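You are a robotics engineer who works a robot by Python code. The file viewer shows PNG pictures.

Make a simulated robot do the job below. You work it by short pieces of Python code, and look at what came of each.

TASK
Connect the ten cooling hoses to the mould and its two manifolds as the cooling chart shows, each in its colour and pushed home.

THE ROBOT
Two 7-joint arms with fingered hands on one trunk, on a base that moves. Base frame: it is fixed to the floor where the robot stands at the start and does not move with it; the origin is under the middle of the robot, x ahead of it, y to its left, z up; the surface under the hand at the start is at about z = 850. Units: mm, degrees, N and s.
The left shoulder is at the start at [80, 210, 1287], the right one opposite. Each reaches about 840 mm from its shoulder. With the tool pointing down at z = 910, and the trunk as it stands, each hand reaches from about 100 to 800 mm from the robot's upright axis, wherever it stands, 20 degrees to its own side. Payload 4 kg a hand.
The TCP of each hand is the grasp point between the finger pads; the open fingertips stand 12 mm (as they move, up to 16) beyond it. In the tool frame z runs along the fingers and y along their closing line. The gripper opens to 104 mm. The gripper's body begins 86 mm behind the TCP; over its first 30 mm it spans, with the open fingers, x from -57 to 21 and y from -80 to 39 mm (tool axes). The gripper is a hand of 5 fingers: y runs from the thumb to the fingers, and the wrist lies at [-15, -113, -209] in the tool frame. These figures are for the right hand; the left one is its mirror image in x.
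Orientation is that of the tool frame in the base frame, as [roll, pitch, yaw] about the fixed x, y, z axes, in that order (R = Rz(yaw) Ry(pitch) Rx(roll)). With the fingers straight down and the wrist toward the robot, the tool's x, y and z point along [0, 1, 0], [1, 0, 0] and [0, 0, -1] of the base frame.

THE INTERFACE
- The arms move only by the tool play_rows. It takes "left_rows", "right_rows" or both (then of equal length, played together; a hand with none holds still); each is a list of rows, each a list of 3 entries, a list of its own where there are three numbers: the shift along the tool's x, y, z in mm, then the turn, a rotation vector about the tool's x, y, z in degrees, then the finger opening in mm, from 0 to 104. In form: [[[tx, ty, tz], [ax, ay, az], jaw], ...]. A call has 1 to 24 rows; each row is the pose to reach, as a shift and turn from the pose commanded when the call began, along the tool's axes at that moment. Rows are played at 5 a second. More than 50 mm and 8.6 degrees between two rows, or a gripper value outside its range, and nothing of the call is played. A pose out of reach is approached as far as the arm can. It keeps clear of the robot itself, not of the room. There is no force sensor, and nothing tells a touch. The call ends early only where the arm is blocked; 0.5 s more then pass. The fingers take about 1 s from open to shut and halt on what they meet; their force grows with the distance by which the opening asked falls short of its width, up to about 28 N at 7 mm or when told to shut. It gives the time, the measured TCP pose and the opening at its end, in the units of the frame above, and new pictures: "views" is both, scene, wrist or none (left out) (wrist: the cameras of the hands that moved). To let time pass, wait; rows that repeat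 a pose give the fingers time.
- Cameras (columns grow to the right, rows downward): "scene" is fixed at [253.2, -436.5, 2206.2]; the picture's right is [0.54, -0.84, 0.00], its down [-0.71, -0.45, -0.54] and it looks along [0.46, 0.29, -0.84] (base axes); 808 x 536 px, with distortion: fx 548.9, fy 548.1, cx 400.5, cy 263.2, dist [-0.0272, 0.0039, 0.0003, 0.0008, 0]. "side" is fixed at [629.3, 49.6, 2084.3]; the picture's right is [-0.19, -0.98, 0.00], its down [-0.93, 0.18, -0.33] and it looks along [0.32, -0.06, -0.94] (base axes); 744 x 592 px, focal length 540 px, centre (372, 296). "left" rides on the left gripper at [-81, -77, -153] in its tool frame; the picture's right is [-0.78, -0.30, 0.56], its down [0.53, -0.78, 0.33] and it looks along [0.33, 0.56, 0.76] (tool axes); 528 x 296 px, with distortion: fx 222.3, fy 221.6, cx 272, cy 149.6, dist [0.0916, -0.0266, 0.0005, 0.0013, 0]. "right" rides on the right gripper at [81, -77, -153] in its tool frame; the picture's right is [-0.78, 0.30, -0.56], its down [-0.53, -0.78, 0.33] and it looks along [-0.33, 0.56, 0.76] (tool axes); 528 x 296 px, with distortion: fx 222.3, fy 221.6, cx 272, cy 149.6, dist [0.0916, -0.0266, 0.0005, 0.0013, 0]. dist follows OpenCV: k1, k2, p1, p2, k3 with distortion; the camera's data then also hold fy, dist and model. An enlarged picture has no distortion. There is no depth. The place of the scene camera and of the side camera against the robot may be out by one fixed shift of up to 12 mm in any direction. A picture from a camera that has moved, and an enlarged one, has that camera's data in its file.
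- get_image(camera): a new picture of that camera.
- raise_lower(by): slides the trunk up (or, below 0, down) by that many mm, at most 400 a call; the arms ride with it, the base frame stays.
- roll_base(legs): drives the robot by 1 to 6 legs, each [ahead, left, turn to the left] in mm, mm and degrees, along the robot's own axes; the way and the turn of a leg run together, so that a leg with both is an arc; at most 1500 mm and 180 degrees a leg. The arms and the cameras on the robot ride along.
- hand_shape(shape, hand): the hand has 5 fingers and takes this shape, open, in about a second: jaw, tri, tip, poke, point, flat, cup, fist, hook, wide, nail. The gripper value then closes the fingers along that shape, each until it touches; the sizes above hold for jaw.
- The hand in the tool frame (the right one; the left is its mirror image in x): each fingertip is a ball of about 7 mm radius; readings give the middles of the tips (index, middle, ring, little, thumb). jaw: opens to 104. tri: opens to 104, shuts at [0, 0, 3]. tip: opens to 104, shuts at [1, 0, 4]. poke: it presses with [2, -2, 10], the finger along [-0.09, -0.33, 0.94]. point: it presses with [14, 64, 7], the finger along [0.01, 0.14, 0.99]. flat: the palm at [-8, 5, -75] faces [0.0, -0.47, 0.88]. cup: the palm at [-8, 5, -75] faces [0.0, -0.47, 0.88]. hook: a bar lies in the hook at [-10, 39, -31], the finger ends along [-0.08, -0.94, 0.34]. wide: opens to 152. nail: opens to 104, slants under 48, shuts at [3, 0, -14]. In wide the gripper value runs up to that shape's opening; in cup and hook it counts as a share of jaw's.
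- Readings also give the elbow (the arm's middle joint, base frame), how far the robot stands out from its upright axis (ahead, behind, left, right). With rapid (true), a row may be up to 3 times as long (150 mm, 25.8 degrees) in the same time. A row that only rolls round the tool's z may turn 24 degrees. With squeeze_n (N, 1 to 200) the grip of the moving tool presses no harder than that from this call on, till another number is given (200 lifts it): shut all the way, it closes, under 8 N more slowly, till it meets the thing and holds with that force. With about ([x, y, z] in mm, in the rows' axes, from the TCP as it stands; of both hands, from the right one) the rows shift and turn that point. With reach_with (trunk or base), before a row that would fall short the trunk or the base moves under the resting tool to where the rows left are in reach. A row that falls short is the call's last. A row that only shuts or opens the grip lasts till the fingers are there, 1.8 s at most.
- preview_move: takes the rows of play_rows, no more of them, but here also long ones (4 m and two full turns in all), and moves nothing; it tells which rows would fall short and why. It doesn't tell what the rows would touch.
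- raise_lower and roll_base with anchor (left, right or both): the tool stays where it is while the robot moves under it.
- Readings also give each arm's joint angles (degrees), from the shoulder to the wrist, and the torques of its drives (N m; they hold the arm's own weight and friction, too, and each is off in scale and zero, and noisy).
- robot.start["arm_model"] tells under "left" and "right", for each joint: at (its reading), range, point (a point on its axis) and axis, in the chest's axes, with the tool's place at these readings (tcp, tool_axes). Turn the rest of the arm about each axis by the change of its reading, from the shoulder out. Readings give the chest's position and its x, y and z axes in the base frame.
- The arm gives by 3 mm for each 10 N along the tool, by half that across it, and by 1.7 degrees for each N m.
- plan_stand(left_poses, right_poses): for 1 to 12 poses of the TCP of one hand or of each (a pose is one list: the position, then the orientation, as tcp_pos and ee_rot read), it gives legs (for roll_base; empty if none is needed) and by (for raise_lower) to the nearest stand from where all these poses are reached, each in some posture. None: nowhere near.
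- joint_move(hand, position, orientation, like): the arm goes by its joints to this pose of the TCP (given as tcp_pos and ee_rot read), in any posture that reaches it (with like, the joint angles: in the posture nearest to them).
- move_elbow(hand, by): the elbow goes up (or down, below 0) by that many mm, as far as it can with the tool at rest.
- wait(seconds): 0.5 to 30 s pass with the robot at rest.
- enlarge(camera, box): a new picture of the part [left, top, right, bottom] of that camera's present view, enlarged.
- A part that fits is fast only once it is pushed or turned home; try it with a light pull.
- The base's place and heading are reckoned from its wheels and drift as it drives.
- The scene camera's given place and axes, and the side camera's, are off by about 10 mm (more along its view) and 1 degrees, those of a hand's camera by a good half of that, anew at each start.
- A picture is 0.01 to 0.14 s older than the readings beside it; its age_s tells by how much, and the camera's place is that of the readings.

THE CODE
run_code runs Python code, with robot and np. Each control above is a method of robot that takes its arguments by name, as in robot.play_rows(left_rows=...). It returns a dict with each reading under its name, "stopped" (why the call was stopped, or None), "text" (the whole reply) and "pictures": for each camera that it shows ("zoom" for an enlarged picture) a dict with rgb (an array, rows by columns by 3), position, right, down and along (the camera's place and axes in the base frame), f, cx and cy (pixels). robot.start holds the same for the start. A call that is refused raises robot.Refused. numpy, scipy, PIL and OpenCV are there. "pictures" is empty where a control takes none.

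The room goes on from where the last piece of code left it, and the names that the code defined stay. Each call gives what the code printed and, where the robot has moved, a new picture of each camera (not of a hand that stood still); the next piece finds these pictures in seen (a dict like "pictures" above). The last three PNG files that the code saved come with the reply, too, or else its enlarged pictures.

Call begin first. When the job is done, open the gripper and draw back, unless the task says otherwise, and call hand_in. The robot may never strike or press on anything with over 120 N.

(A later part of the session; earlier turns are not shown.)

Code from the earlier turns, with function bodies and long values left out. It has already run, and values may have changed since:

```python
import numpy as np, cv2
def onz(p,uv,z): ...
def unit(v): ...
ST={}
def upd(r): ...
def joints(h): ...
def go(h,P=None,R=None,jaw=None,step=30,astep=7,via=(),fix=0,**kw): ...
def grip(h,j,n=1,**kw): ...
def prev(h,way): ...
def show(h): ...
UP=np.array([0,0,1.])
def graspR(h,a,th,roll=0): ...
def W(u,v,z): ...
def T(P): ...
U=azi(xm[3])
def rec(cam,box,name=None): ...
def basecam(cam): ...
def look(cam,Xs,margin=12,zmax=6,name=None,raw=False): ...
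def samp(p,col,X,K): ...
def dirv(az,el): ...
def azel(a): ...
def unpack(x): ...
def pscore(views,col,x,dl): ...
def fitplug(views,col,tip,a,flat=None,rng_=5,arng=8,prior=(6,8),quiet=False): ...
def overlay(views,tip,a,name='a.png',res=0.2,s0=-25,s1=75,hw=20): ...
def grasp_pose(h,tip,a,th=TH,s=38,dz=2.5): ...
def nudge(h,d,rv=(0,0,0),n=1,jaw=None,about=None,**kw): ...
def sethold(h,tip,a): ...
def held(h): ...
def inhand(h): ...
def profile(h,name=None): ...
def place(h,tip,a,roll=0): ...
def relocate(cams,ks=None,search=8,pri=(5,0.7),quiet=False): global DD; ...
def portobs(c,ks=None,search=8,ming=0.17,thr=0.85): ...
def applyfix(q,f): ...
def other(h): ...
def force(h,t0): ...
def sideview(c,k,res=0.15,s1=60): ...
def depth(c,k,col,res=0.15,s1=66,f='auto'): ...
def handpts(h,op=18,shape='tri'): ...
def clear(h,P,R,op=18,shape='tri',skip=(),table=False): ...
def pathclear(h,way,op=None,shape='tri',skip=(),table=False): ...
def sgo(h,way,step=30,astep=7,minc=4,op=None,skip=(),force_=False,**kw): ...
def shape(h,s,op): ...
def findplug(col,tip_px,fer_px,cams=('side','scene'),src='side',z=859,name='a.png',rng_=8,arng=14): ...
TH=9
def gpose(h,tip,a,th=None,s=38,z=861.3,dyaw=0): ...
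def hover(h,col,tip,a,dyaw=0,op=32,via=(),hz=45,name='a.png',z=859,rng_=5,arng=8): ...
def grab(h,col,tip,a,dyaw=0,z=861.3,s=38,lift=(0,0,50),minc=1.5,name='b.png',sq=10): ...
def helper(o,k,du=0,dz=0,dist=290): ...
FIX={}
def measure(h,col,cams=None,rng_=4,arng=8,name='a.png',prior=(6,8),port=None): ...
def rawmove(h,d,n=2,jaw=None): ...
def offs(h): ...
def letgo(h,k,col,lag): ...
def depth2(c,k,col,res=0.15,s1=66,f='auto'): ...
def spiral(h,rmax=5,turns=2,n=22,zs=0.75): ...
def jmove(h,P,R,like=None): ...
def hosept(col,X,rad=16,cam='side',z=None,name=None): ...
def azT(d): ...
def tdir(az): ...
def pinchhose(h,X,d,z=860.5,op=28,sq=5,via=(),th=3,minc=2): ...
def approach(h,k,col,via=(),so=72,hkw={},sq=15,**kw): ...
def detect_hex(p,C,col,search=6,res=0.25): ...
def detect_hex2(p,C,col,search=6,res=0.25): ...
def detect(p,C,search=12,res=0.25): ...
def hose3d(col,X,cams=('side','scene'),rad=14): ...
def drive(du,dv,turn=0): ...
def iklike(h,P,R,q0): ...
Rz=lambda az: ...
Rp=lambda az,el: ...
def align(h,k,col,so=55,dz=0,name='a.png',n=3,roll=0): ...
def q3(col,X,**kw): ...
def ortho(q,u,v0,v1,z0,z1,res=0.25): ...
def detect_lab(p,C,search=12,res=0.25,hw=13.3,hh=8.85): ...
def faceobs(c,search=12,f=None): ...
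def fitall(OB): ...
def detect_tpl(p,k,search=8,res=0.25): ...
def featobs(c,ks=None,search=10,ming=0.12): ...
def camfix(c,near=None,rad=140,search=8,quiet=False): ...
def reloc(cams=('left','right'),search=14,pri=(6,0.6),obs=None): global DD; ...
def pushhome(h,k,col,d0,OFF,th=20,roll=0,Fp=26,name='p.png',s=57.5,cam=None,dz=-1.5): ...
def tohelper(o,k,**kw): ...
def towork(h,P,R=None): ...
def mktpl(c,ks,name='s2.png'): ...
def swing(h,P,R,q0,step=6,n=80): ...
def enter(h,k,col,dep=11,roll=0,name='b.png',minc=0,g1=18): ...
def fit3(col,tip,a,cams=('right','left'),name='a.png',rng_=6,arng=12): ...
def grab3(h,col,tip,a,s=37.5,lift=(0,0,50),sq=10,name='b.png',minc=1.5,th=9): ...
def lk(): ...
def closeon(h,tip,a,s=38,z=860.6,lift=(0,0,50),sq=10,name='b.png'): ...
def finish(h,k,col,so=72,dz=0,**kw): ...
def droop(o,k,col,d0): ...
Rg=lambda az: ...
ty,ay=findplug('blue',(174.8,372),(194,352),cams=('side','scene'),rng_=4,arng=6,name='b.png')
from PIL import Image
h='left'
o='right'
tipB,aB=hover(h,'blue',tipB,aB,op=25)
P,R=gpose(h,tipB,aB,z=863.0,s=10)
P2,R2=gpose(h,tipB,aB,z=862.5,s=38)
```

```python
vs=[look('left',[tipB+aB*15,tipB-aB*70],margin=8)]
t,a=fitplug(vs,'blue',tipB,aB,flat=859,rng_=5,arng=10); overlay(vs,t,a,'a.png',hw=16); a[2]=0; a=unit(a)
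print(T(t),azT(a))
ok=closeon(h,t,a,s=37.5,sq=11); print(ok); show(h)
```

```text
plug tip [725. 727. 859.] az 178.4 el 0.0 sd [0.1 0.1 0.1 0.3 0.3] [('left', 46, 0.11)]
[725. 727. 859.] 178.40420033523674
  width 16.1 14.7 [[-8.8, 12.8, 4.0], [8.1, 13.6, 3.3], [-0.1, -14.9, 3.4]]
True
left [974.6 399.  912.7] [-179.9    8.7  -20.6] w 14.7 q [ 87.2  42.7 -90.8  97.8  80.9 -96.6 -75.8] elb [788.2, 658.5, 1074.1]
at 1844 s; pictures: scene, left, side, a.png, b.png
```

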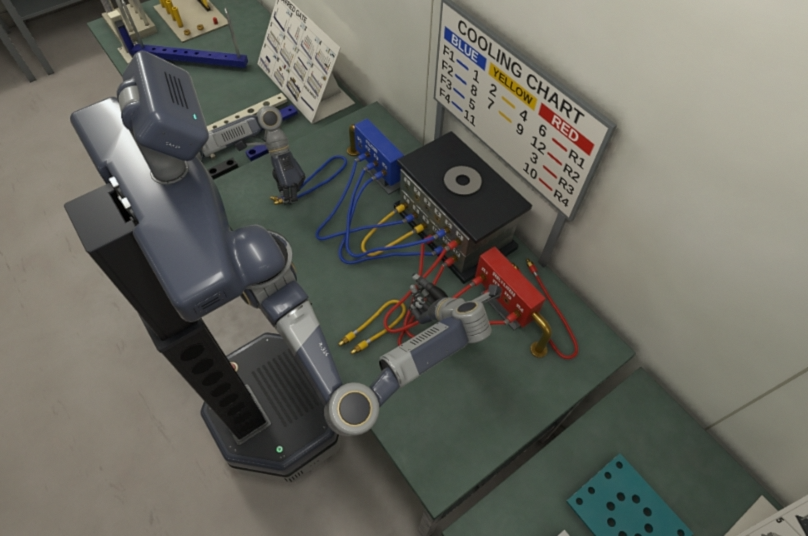

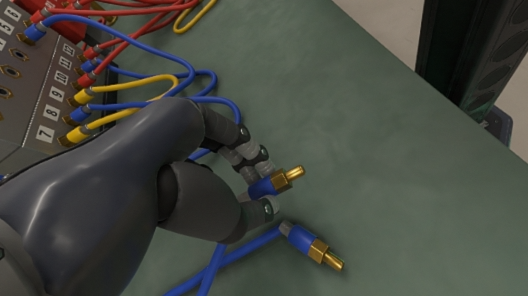

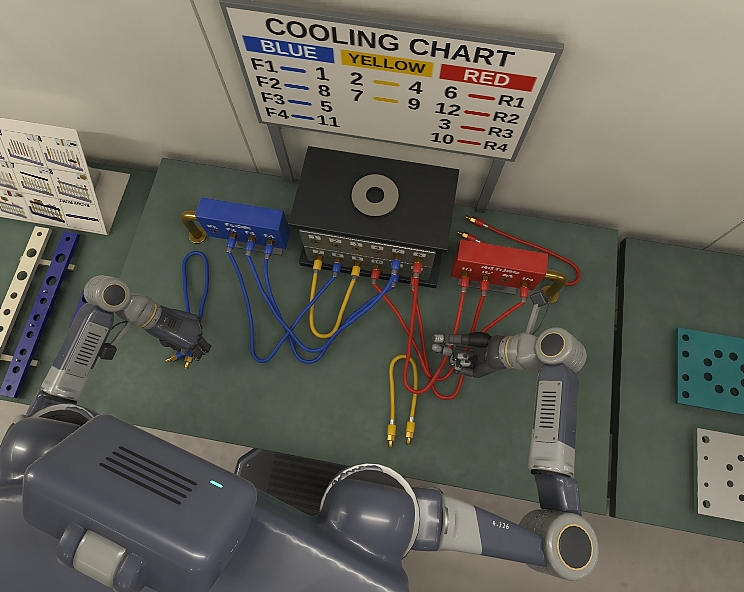

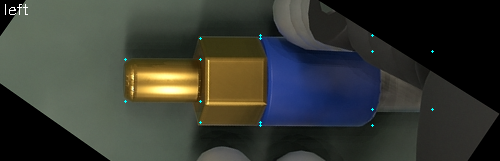

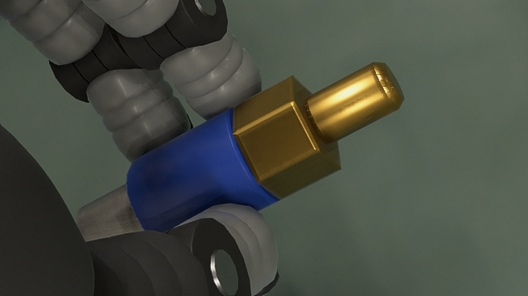

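```python
Rz=lambda az:graspR(h,tdir(az),9)
sgo(h,[(W(765,700,960),Rz(-170)),(W(800,620,1020),Rz(-125)),(W(840,560,1010),Rz(-82))],step=22,astep=6)
show(h)
if joints(h)[2]<0: upd(robot.move_elbow(hand=h,by=-200))
show(h); print(ST[h+'_fingertips'])
```

```text
left [ 984.6  217.4 1008.8] [179.9   8.9  79.2] w 14.7 q [  43.1   21.6  -80.4  127.4   -1.8 -100.1   53.4] elb [818.0, 521.7, 1014.3]
left [ 985.1  217.3 1008.3] [-179.9    9.    79.3] w 14.7 q [ 32.7  12.3 -65.3 127.4  -8.1 -99.4  43.2] elb [776.1, 494.9, 995.6]
[[-8.8, 12.8, 4.0], [8.1, 13.6, 3.3], [25.2, -5.0, -65.4], [37.4, -5.7, -70.3], [-0.1, -14.9, 3.4]]
at 1849 s; pictures: scene, left, side
```

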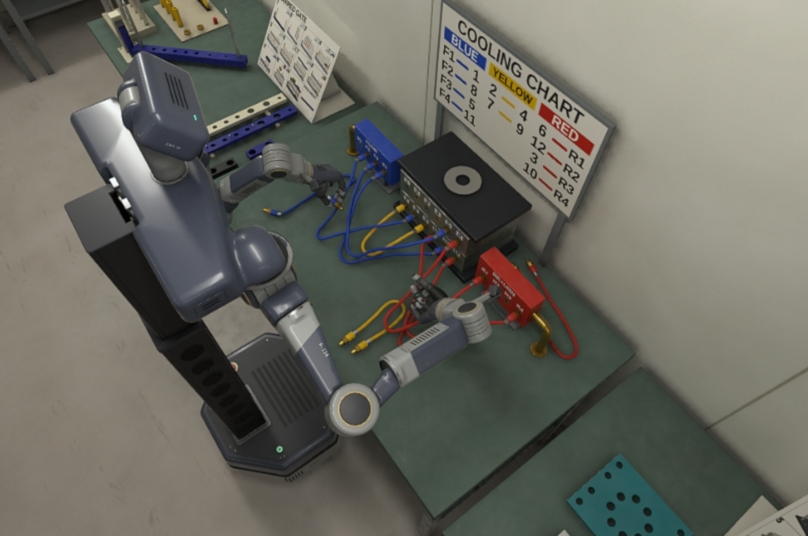

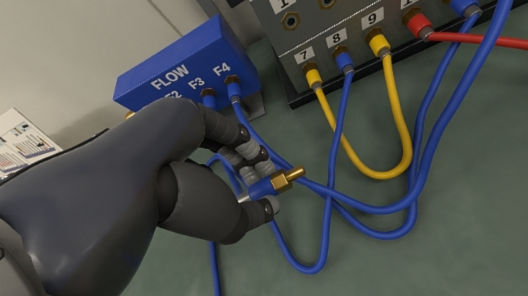

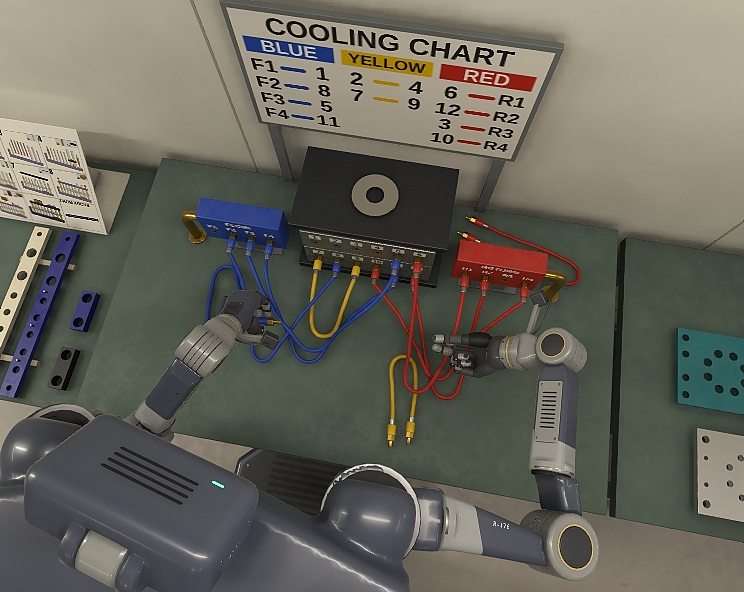

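```python
sgo(h,[(W(865,525,1000),Rz(-50))],step=22,astep=6); show(h)
if joints(h)[2]<0: upd(robot.move_elbow(hand=h,by=-200)); show(h)
sgo(h,[(W(895,500,1000),Rz(-15))],step=22,astep=6); show(h)
print(ST[h+'_fingertips'])
```

```text
left [996.  176.7 999.8] [179.9   9.  111. ] w 14.3 q [ -11.9   21.5  -36.9  110.4  -26.7 -115.4   76.8] elb [815.0, 422.4, 1010.7]
left [ 995.7  174.8 1000.2] [-179.8    9.   110.9] w 14.3 q [ -26.2   18.9  -19.5  110.3  -32.6 -112.4   71.5] elb [791.4, 408.5, 1003.2]
left [1015.9  142.4 1000.3] [179.9   9.3 145.8] w 14.4 q [ -62.    37.4   25.5   84.8  -60.  -115.2   91. ] elb [745.1, 292.6, 1045.7]
[[-8.2, 13.0, 4.1], [8.1, 13.6, 3.3], [24.4, -4.1, -65.2], [37.4, -5.7, -70.3], [-0.4, -15.2, 3.7]]
at 1854 s; pictures: scene, left, side
```

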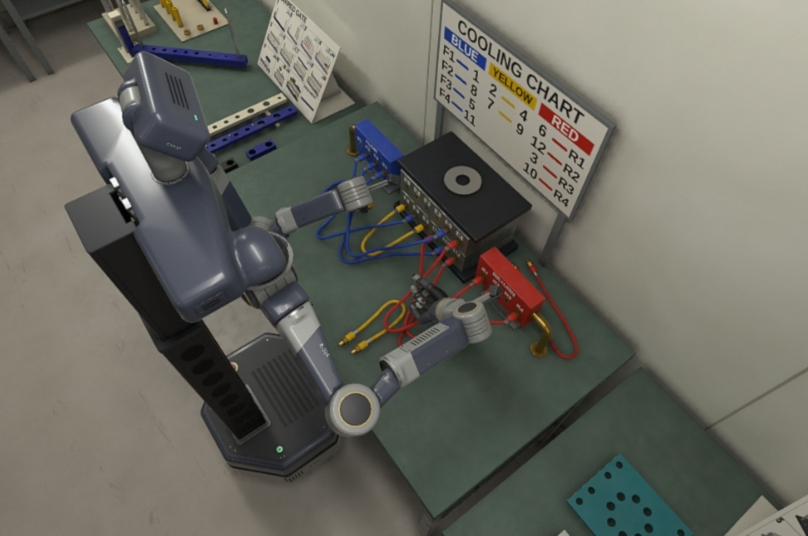

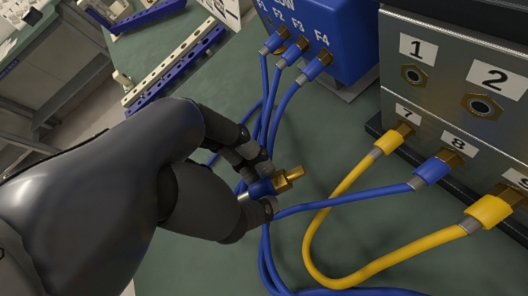

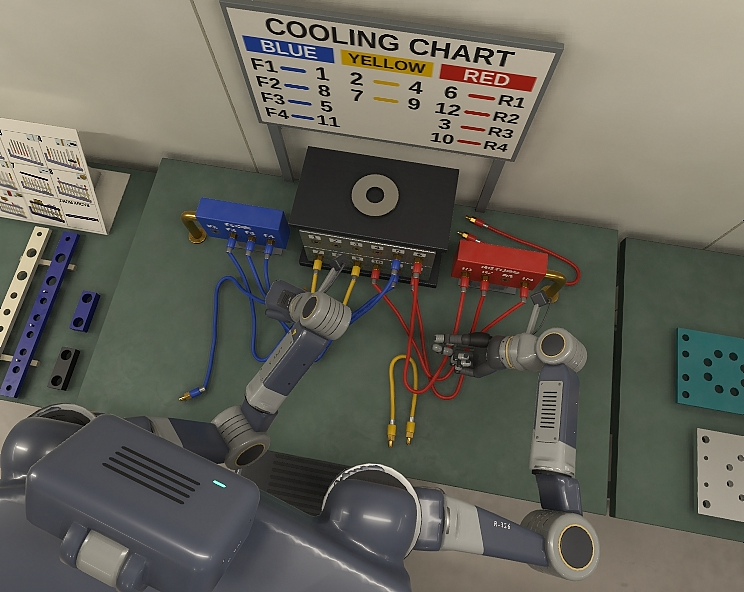

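```python
sgo(h,[(W(915,492,1000),Rz(-2))],step=15,astep=5); show(h)
if joints(h)[5]<-112: upd(robot.move_elbow(hand=h,by=50)); show(h)
FIX.clear(); grip(h,0,1,squeeze_n=14)
measure(h,'blue',port=1); print(ST[h+'_fingertips'])
```

```text
left [1031.4  127.5  999.9] [179.8   8.8 158.9] w 14.1 q [ -62.2   47.3   33.6   71.4  -67.3 -115.3  101.8] elb [750.2, 253.4, 1078.0]
left [1031.7  127.4  999.7] [179.7   9.  159.1] w 14.3 q [ -74.    57.8   60.8   71.1  -88.2 -101.7   99. ] elb [696.6, 212.4, 1124.7]
  fix left [ 0.2 -0.5 -0.5] [0.0, 0.01, -0.07] p1 l1 p2 l2 l7 l8 lF4 res 0.07
  fix right [-0.2 -0.5 -0.2] [-0.03, 0.0, 0.01] p1 l1 p2 l2 p3 l3 p4 l4 l7 l8 lF4 res 0.15
plug tip [953.  491.1 994.9] az -0.7 el -0.5 sd [0.1 0.2 0.2 0.5 0.6] [('left', 46, 0.09), ('right', 37, 0.21)]
   sleeve mid in tool [ 1.  -1.4  4.2] tilt 9.5 yaw 1.1 w 13.4
   tip-port [-86.5  -0.4   0.5]
[[-9.2, 13.2, 4.3], [9.5, 13.2, 3.4], [24.4, -4.1, -65.2], [37.4, -5.7, -70.3], [-0.4, -15.2, 3.7]]
at 1857 s; pictures: scene, left, side, a.png
```

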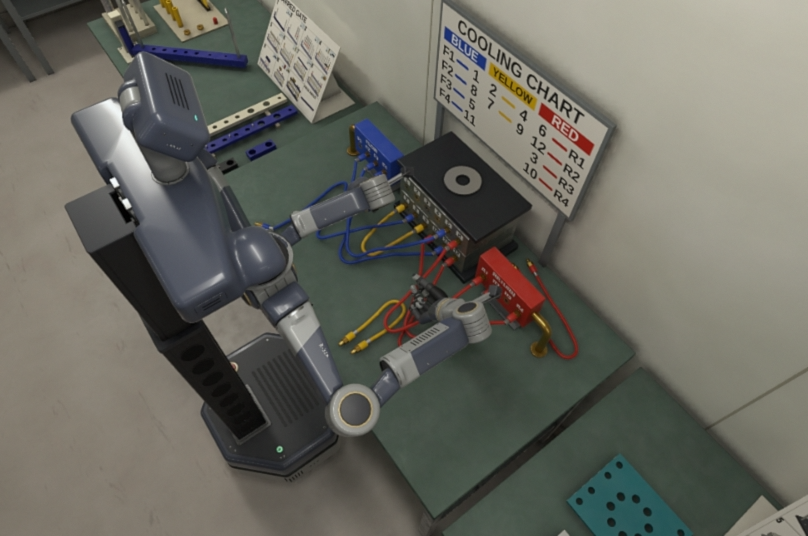

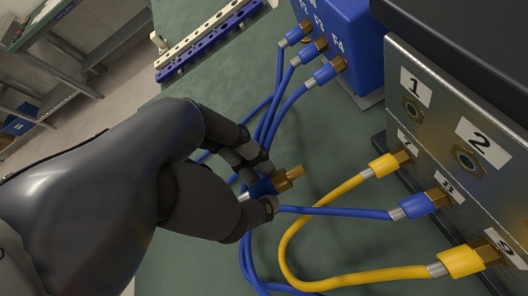

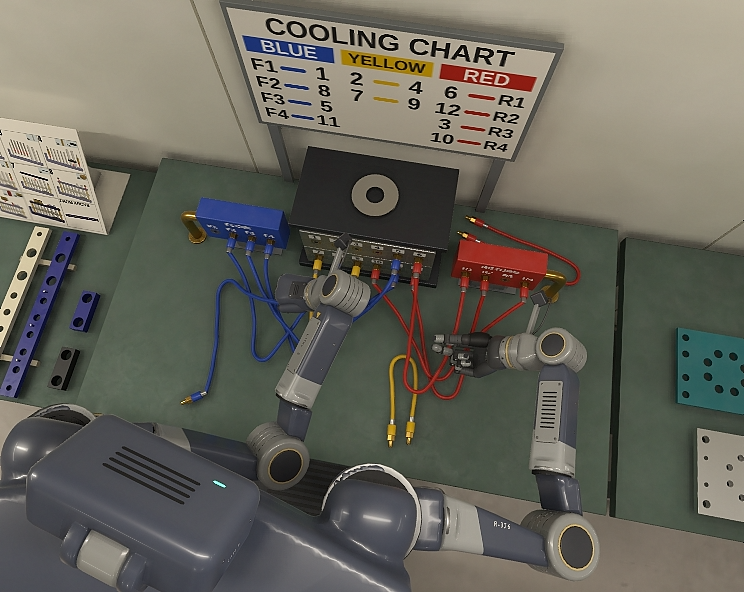

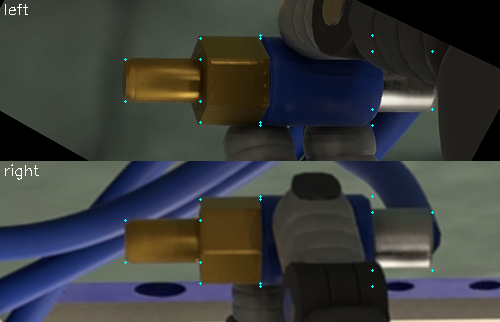

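```python
d=finish(h,1,'blue',so=72); print('result',d); show(h)
```

```text
fix left [1.2 0.4 0.2] [0.03, -0.12, -0.08] p1 l1 p2 l2 l7 l8 l9 lF4 res 0.09
  fix right [-0.1 -0.5 -0.2] [-0.03, 0.01, 0.01] p1 l1 p2 l2 p3 l3 p4 l4 l7 l8 lF4 res 0.14
plug tip [967.6 490.5 993.5] az -0.9 el -0.5 sd [0.  0.2 0.3 0.5 0.8] [('left', 48, 0.12), ('right', 37, 0.16)]
   sleeve mid in tool [-0.9 -0.7  4.3] tilt 9.9 yaw 0.2 w 12.5
   tip-port [-71.9  -0.9  -0.9]
  clear (13.5, 'mould')
plug tip [1021.   491.9  993.5] az -0.6 el 0.0 sd [0.1 0.2 0.3 0.5 0.8] [('left', 47, 0.09), ('right', 24, 0.21)]
  at gap: err [-0.5  0.4 -0.9] read-pred [1.3 2.1 0.4] nf 11
  gap 3.0 dz 0.0
  tap 0 depth 4.0 [ 0.9 -1.7  2.9]
  enter [(10.0, 7.2, 4, -2, 3), (13.0, 9.9, 7, -3, 3), (15.0, 12.5, 5, -3, 3), (17.0, 13.4, 8, -3, 4), (19.0, 14.9, 11, -3, 3)] depth 10.1
  released depth 10.6
  droop 1.5
  pinch err [ 0.6 -1.9 -1.1] w 4.2 [[-0.9, 9.4, 4.1], [0.6, -12.1, 3.6]] [ 1.   0.  -0.5]
     ('push', [27.3, 0.7, 0.4], [20.2, 0.6, 6.5], [16.0, -4.0, -12.0], 15.3)
   [[-1.3, 7.0, 3.7], [9.9, -11.1, 3.0]]
  DEPTH 1 15.8 15.4
result 15.849999999999895
left [1075.1  108.4 1062.3] [-180.    20.1  160.5] w 23.4 q [-70.2  62.5  55.4  70.2 -91.6 -97.8 102.1] elb [716.8, 202.7, 1149.5]
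at 1887 s; pictures: scene, left, side, a.png, b.png, p.png
```

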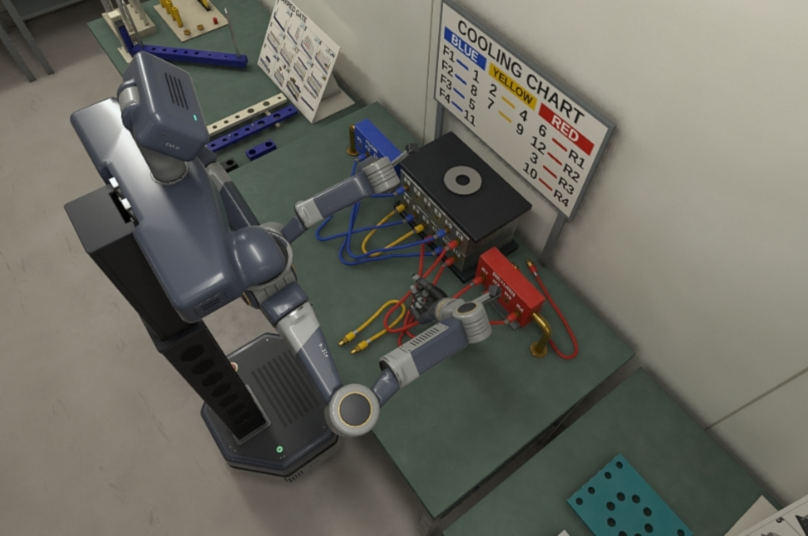

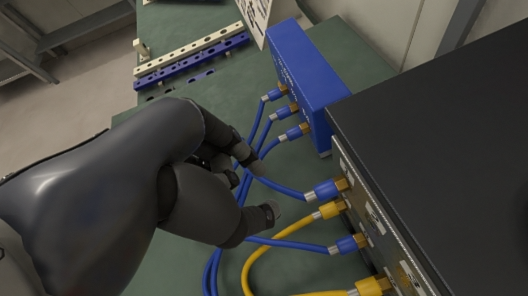

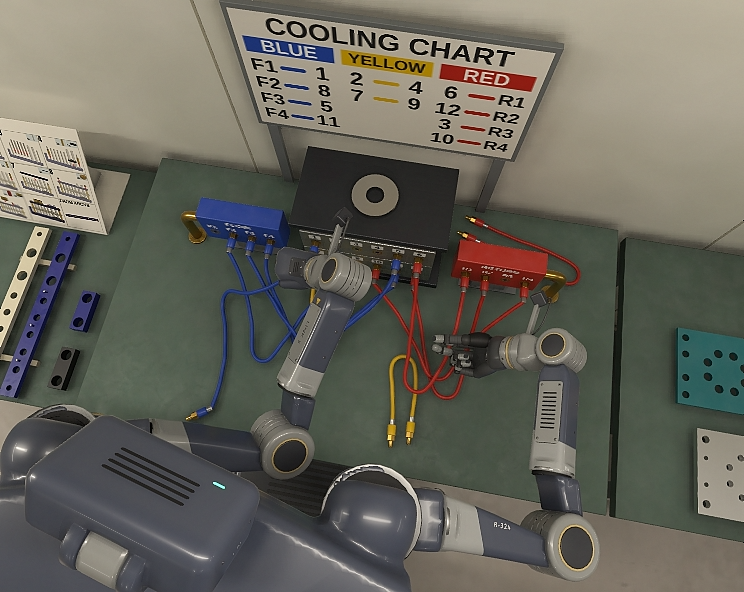

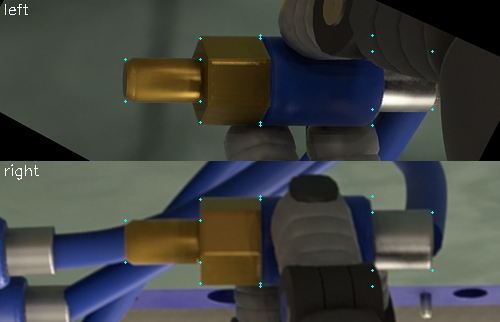

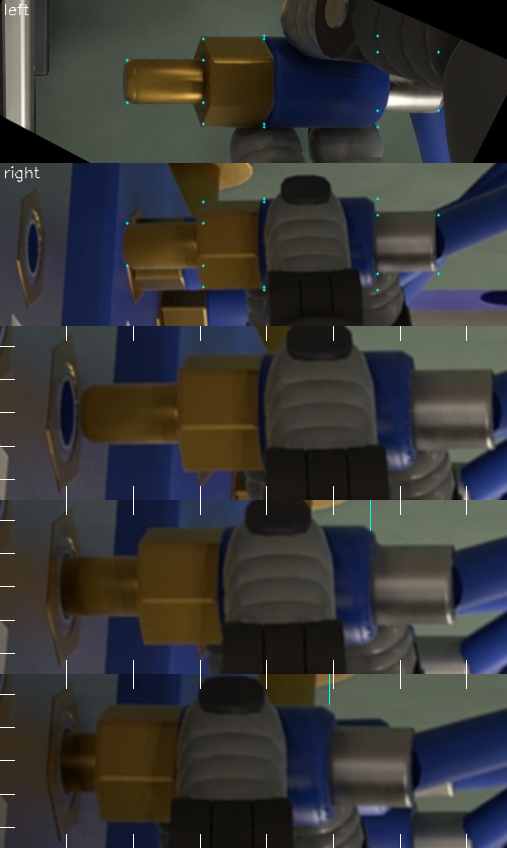

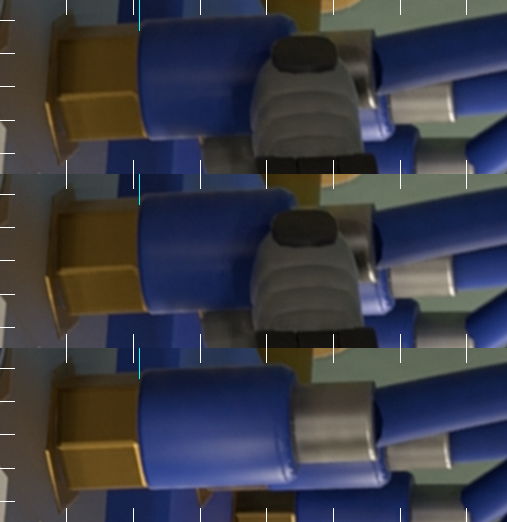

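```python
sgo(h,[(W(880,520,1090),Rz(-10))]); shape(h,'tri',26)
sgo(h,[(W(830,600,1090),Rz(-70))]); show(h)
rec('side',[150,250,330,440],'b.png')
b=basecam('side')
for p in [(188,419),(210,409),(222,370),(225,330),(222,297),(240,291),(270,287)]: print(p,T(onz(b,p,859)))
```

```text
left [ 992.5  258.2 1089.7] [179.9   8.9  91.2] w 25.4 q [-85.6  51.4  70.3 134.2 -54.5 -93.4  -5.4] elb [653.6, 244.0, 1099.8]
(188, 419) [623.9 707.8 859. ]
(210, 409) [654.1 665.4 859. ]
(222, 370) [744.5 662.6 859. ]
(225, 330) [837.8 681.3 859. ]
(222, 297) [915.9 710.4 859. ]
(240, 291) [938.5 671.7 859. ]
(270, 287) [961.5 602.8 859. ]
at 1894 s; pictures: scene, left, side, b.png
```

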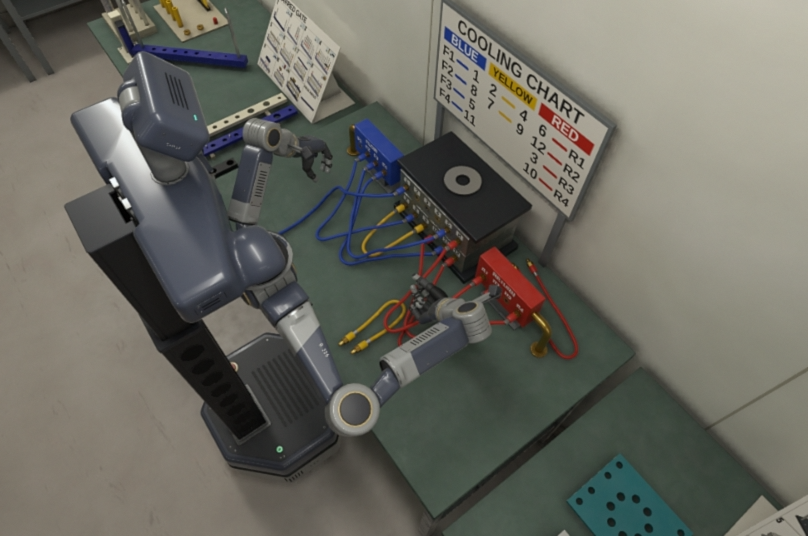

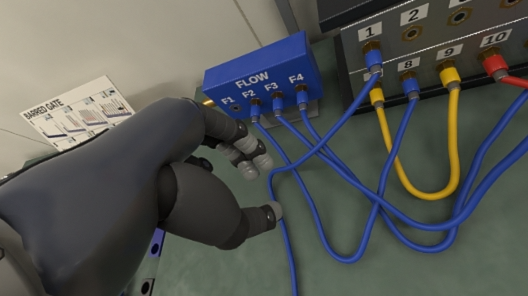

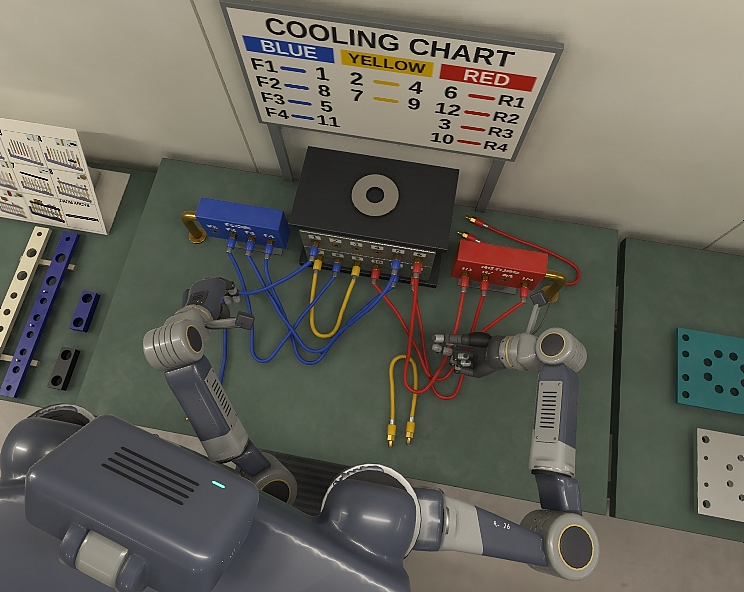

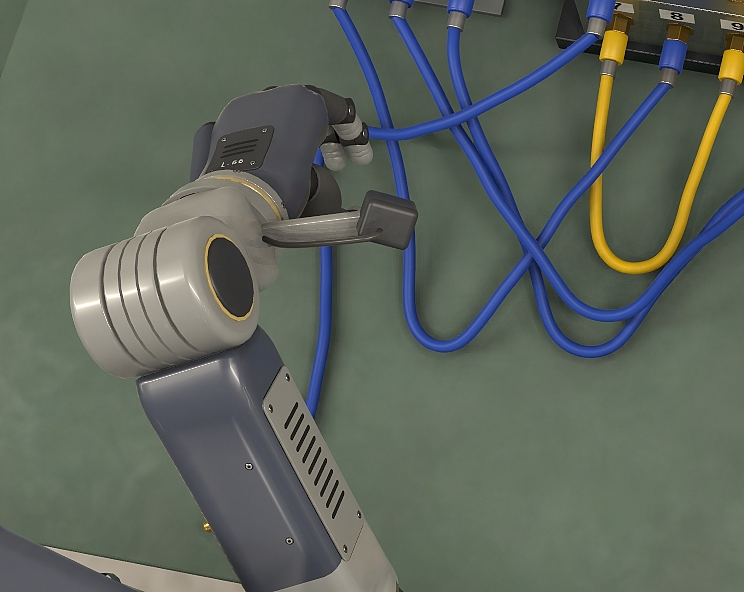

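```python
def Pg(u,v,z,az): return (W(u,v,z),graspR(h,tdir(az),3),None)
print(prev(h,[Pg(760,662,960,-20),Pg(728,662,905,0),Pg(728,662,860,0),Pg(760,690,930,-20),Pg(800,740,980,-90),Pg(860,775,985,-165),Pg(780,775,870,-175)])[:900])
print(ST.keys())
print({k_:ST[k_] for k_ in ST if 'stand' in k_ or 'out' in k_})
```

```text
every row is in reach
left fingertips at the last pose, as now bent (base frame): [[980.0, 439.0, 865.0], [997.0, 435.0, 864.0], [1022.0, 456.0, 922.0], [1033.0, 455.0, 929.0], [998.0, 477.0, 866.0]]
dict_keys(['stopped', 'clock', 'left_tcp_pos', 'left_ee_rot', 'left_gripper_width', 'left_shape', 'left_fingertips', 'left_joint angles', 'left_joint torques', 'left_elbow', 'right_tcp_pos', 'right_ee_rot', 'right_gripper_width', 'right_shape', 'right_fingertips', 'right_joint angles', 'right_joint torques', 'right_elbow', 'trunk travel left (down, up)', 'robot x, y, heading', 'stands out', 'chest position', 'chest axes', 'text', "left joints allow a turn about the tool's z of", "right joints allow a turn about the tool's z of", 'left hand out of reach, approached as far as the arm can', 'right hand out of reach, approached as far as the arm can'])
{'stands out': [435.0, 270.0, 286.0, 554.0], "left joints allow a turn about the tool's z of": [50.0, -150.0], "right joints allow a turn about the tool's z of": [60.0, -170.0], 'left hand out of reach, approached as far as the arm can': 'row 1', 'right hand out of reach, approached as far as the arm can': 'row 1'}
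at 1894 s; pictures: scene, side
```

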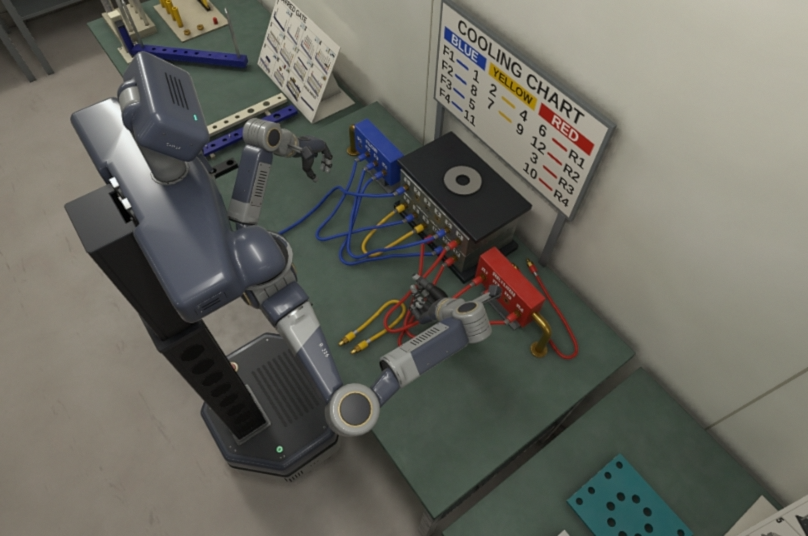

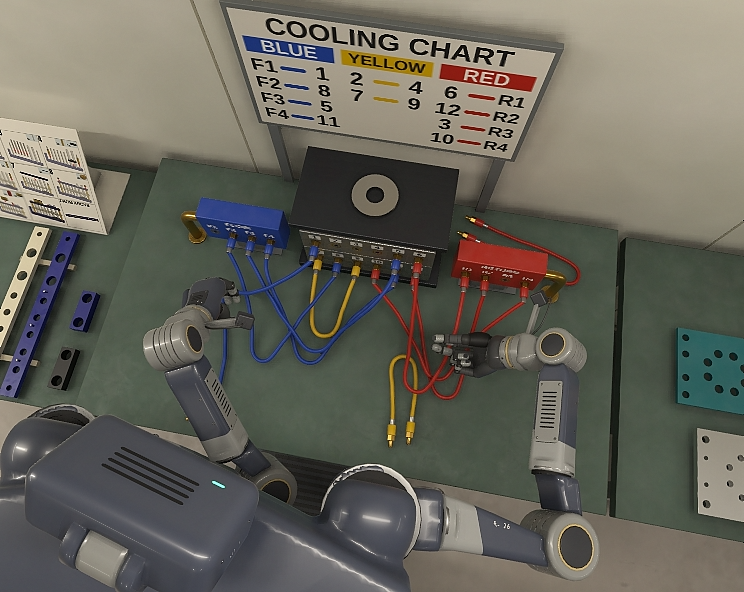

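```python
sgo(h,[(W(770,655,980),graspR(h,tdir(-25),3)),(W(730,660,915),graspR(h,tdir(2),3),28)]); show(h)
cl=basecam('left'); print([k_ for k_ in cl])
Image.fromarray(np.asarray(cl['rgb']).astype('uint8')).resize((1056,592),Image.LANCZOS).save('a.png')
```

```text
left [918.2 351.2 914.2] [-179.8    3.   163. ] w 27.4 q [-99.9  75.  124.6 115.8 -99.1 -55.1  86.1] elb [572.0, 213.2, 1231.5]
['position', 'right', 'down', 'along', 'f', 'cx', 'cy', 'fy', 'dist', 'model', 'age_s', 'rgb', 'cam', 'tp', 'tR']
at 1898 s; pictures: scene, left, side, a.png
```

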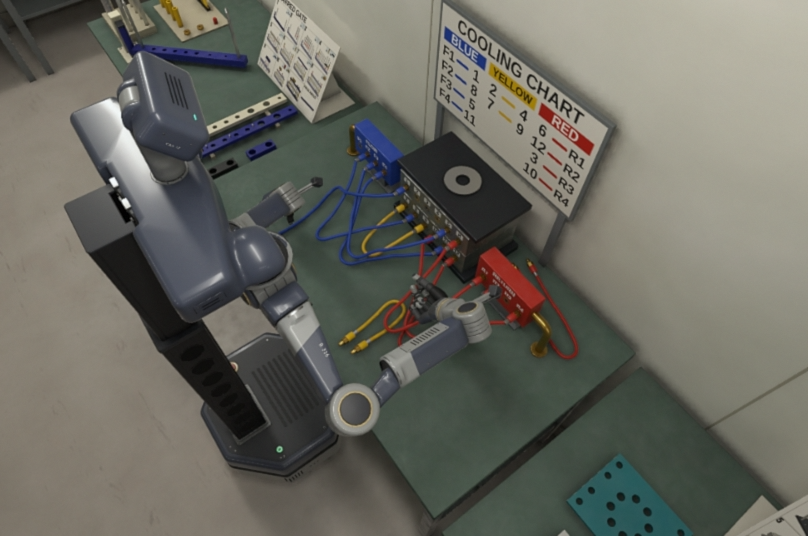

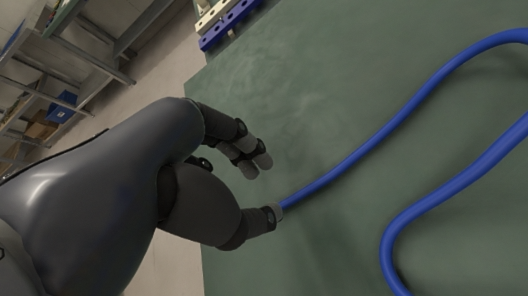

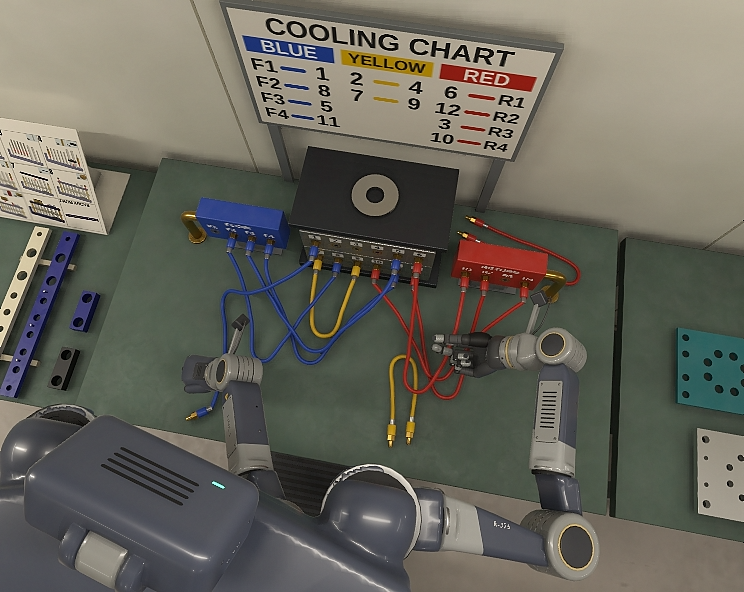

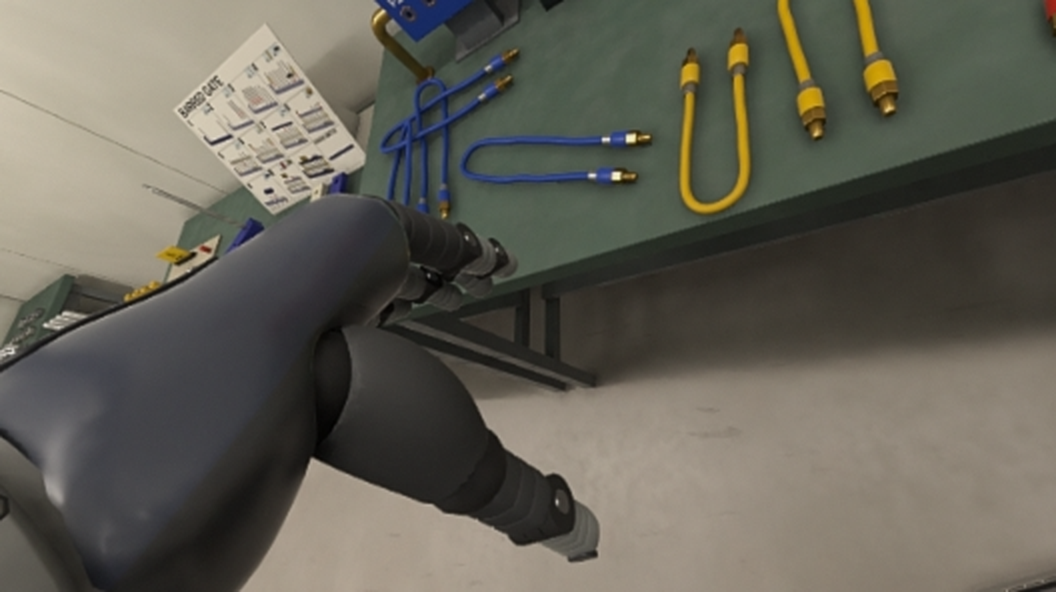

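```python
cl=basecam('left')
A=onz(cl,(285,205),855); B=onz(cl,(330,178),855); print(T(A),T(B))
d=unit(B-A); d[2]=0; X=A+d*((728-T(A)[0])/(d@U)); print(T(X),azT(d))
pinchhose(h,X,d,z=859.8,op=28,sq=7)
nudge(h,W(15,5,30),n=4); print(ST[h+'_gripper_width']); show(h)
```

```text
[717.9 659.4 855. ] [772.2 663.7 855. ]
[728.  660.2 855. ] 4.571589132741394
  hose width 3.0 [[-8.4, 8.2, 5.1], [9.1, 9.0, 4.4], [-1.5, -13.5, 4.6]] [728.1 660.7 863.4]
0.0
left [933.5 349.  890.7] [180.    2.8 165.9] w 0.0 q [-95.3  71.1 124.6 109.9 -98.6 -56.   88.8] elb [595.5, 207.7, 1206.2]
at 1902 s; pictures: scene, left, side
```

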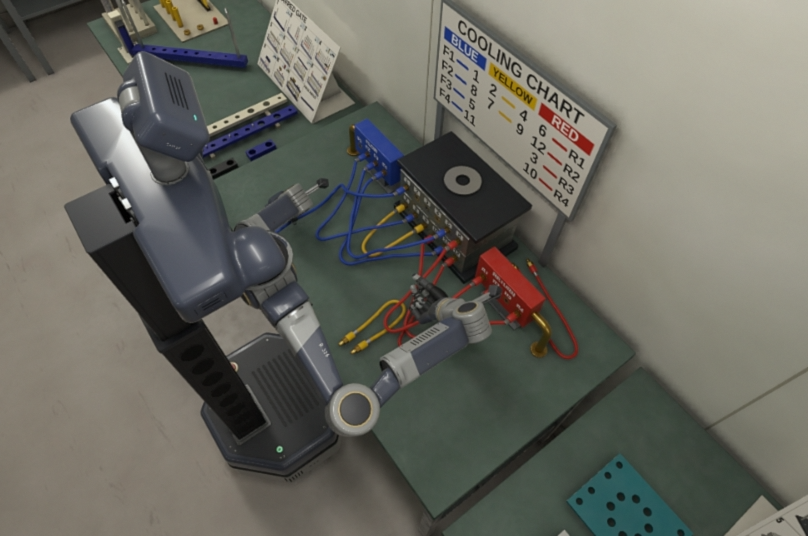

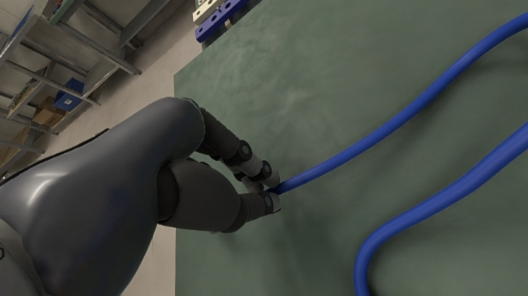

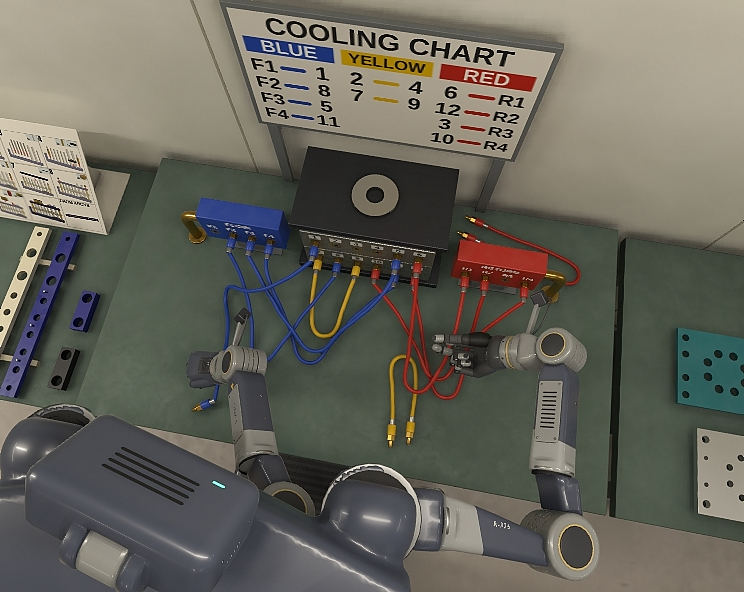

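```python
print(ST[h+'_fingertips']); rec('left',[210,130,340,230],'a.png')
```

```text
[[-9.6, 4.0, 3.4], [8.4, 4.4, 5.0], [25.2, -6.8, -60.8], [36.1, -6.9, -66.2], [-1.3, -13.7, 4.4]]
at 1902 s; pictures: a.png
```

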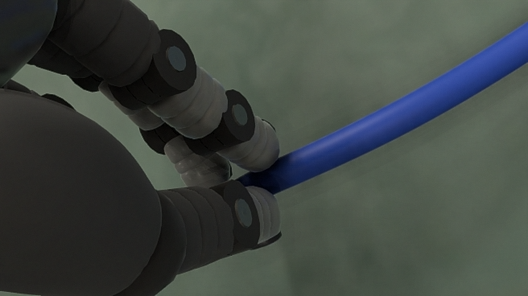

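```python
G=lambda az:graspR(h,tdir(az),3)
sgo(h,[(W(790,690,900),G(-15)),(W(800,735,915),G(-70)),(W(800,765,925),G(-110))],step=20,astep=6,minc=2); show(h); print(ST[h+'_fingertips'])
```

```text
left [1024.1  423.6  926.5] [179.9   2.6  50.6] w 0.0 q [-77.8  11.  122.7 118.7  25.7 -97.9 -58.9] elb [704.2, 396.8, 1001.0]
[[-9.6, 4.0, 3.4], [9.3, 4.2, 3.8], [24.5, -3.5, -64.4], [38.1, -6.0, -70.3], [-2.5, -13.8, 4.6]]
at 1907 s; pictures: scene, left, side
```

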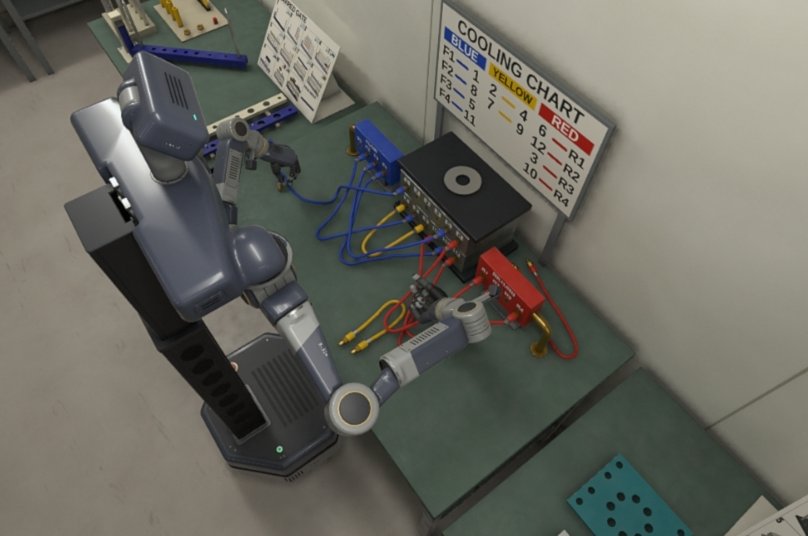

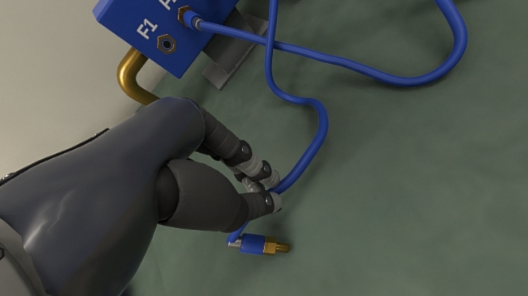

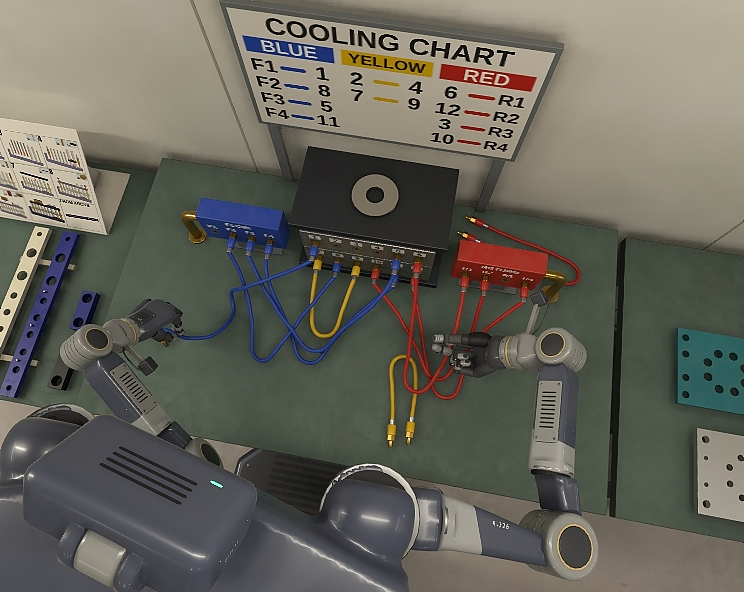

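```python
sgo(h,[(W(800,765,1000),G(-130)),(W(800,770,1005),G(-172))],step=18,astep=6,minc=2); show(h); print(ST[h+'_fingertips'])
rec('scene',[230,110,400,260],'a.png')
```

```text
left [1024.6  428.3 1004.3] [179.7   3.1 -10.8] w 0.0 q [ -94.9  -50.7  105.9  101.2   89.8 -100.5  -66.8] elb [804.8, 677.9, 1102.9]
[[-7.9, 0.8, 2.9], [9.8, 0.4, 2.8], [25.1, -4.9, -62.0], [36.6, -6.9, -67.3], [-0.3, -6.5, 2.8]]
at 1911 s; pictures: scene, left, side, a.png
```

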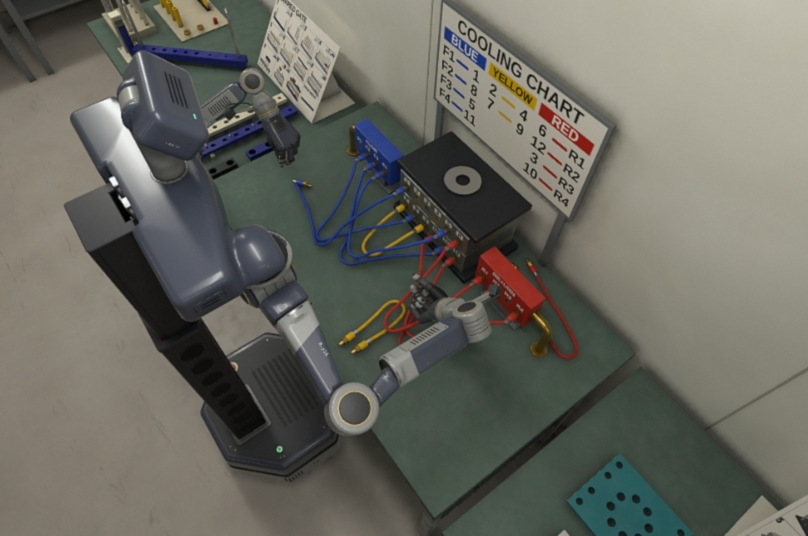

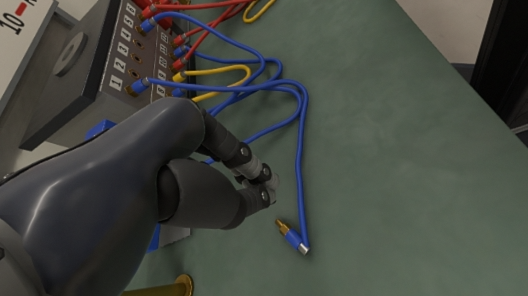

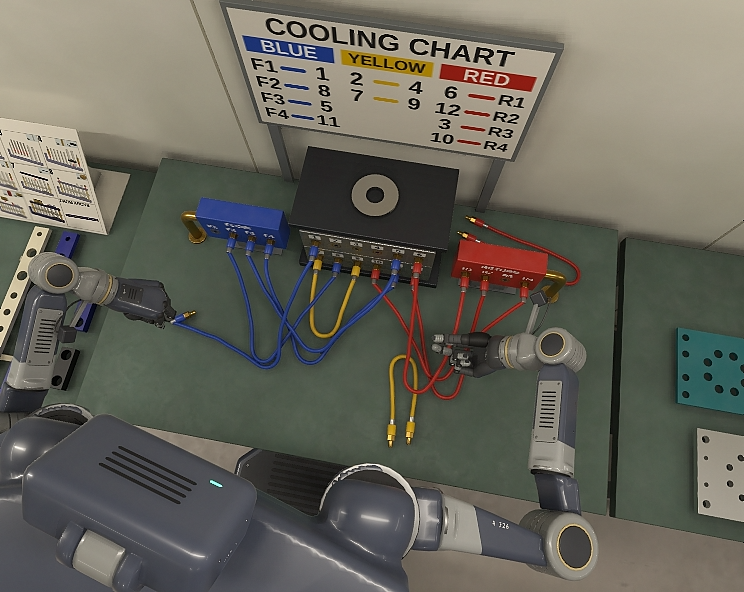

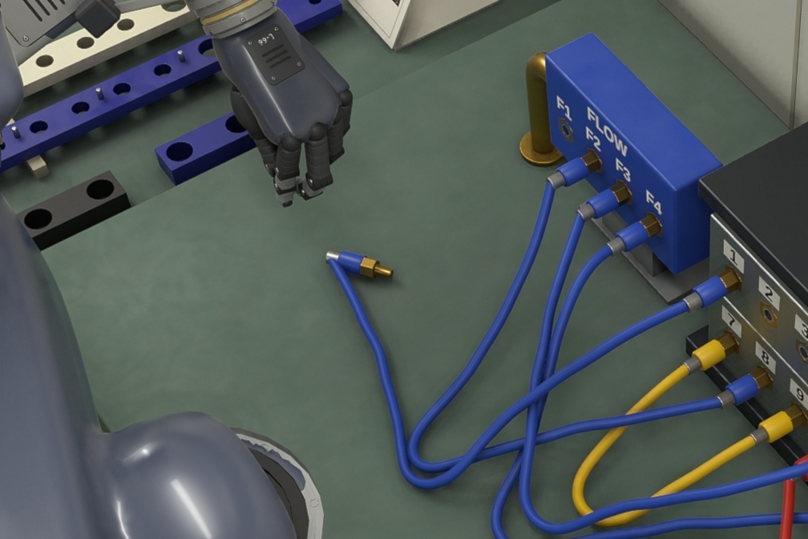

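```python
grip(h,26,2)
tipB,aB=findplug('blue',(196,312),(173,321),cams=('side','scene','left')); print(T(tipB),azT(aB))
Ph,Rh=helper(o,'F1',dz=100); print(T(Ph))
print(prev(o,[(Ph,Rh,None)])[:600])
b=basecam('scene')
for p,z in (((337,437),230),((293,472),230),((255,470),230),((205,412),230),((268,336),230),((427,517),800)): print(p,T(onz(b,p,z)))
```

```text
plug tip [868.1 762.6 859.3] az -53.6 el 0.0 sd [0.1 0.1 0.2 0.2 0.3] [('side', 37, 0.19), ('scene', 46, 0.06), ('left', 36, 0.1)]
[868.1 762.6 859.3] -53.64700649037479
[ 850.   442.4 1085. ]
every row is in reach
right fingertips at the last pose, as now bent (base frame): [[961.0, 120.0, 1066.0], [945.0, 125.0, 1066.0], [911.0, 76.0, 1096.0], [899.0, 74.0, 1097.0], [955.0, 124.0, 1103.0]]
(337, 437) [556.5 227.  230. ]
(293, 472) [370.5 215.2 230. ]
(255, 470) [268.4 297.  230. ]
(205, 412) [218.2 581.4 230. ]
(268, 336) [549.8 713.  230. ]
(427, 517) [ 584.1 -207.5  800. ]
at 1914 s; pictures: scene, left, side, a.png
```

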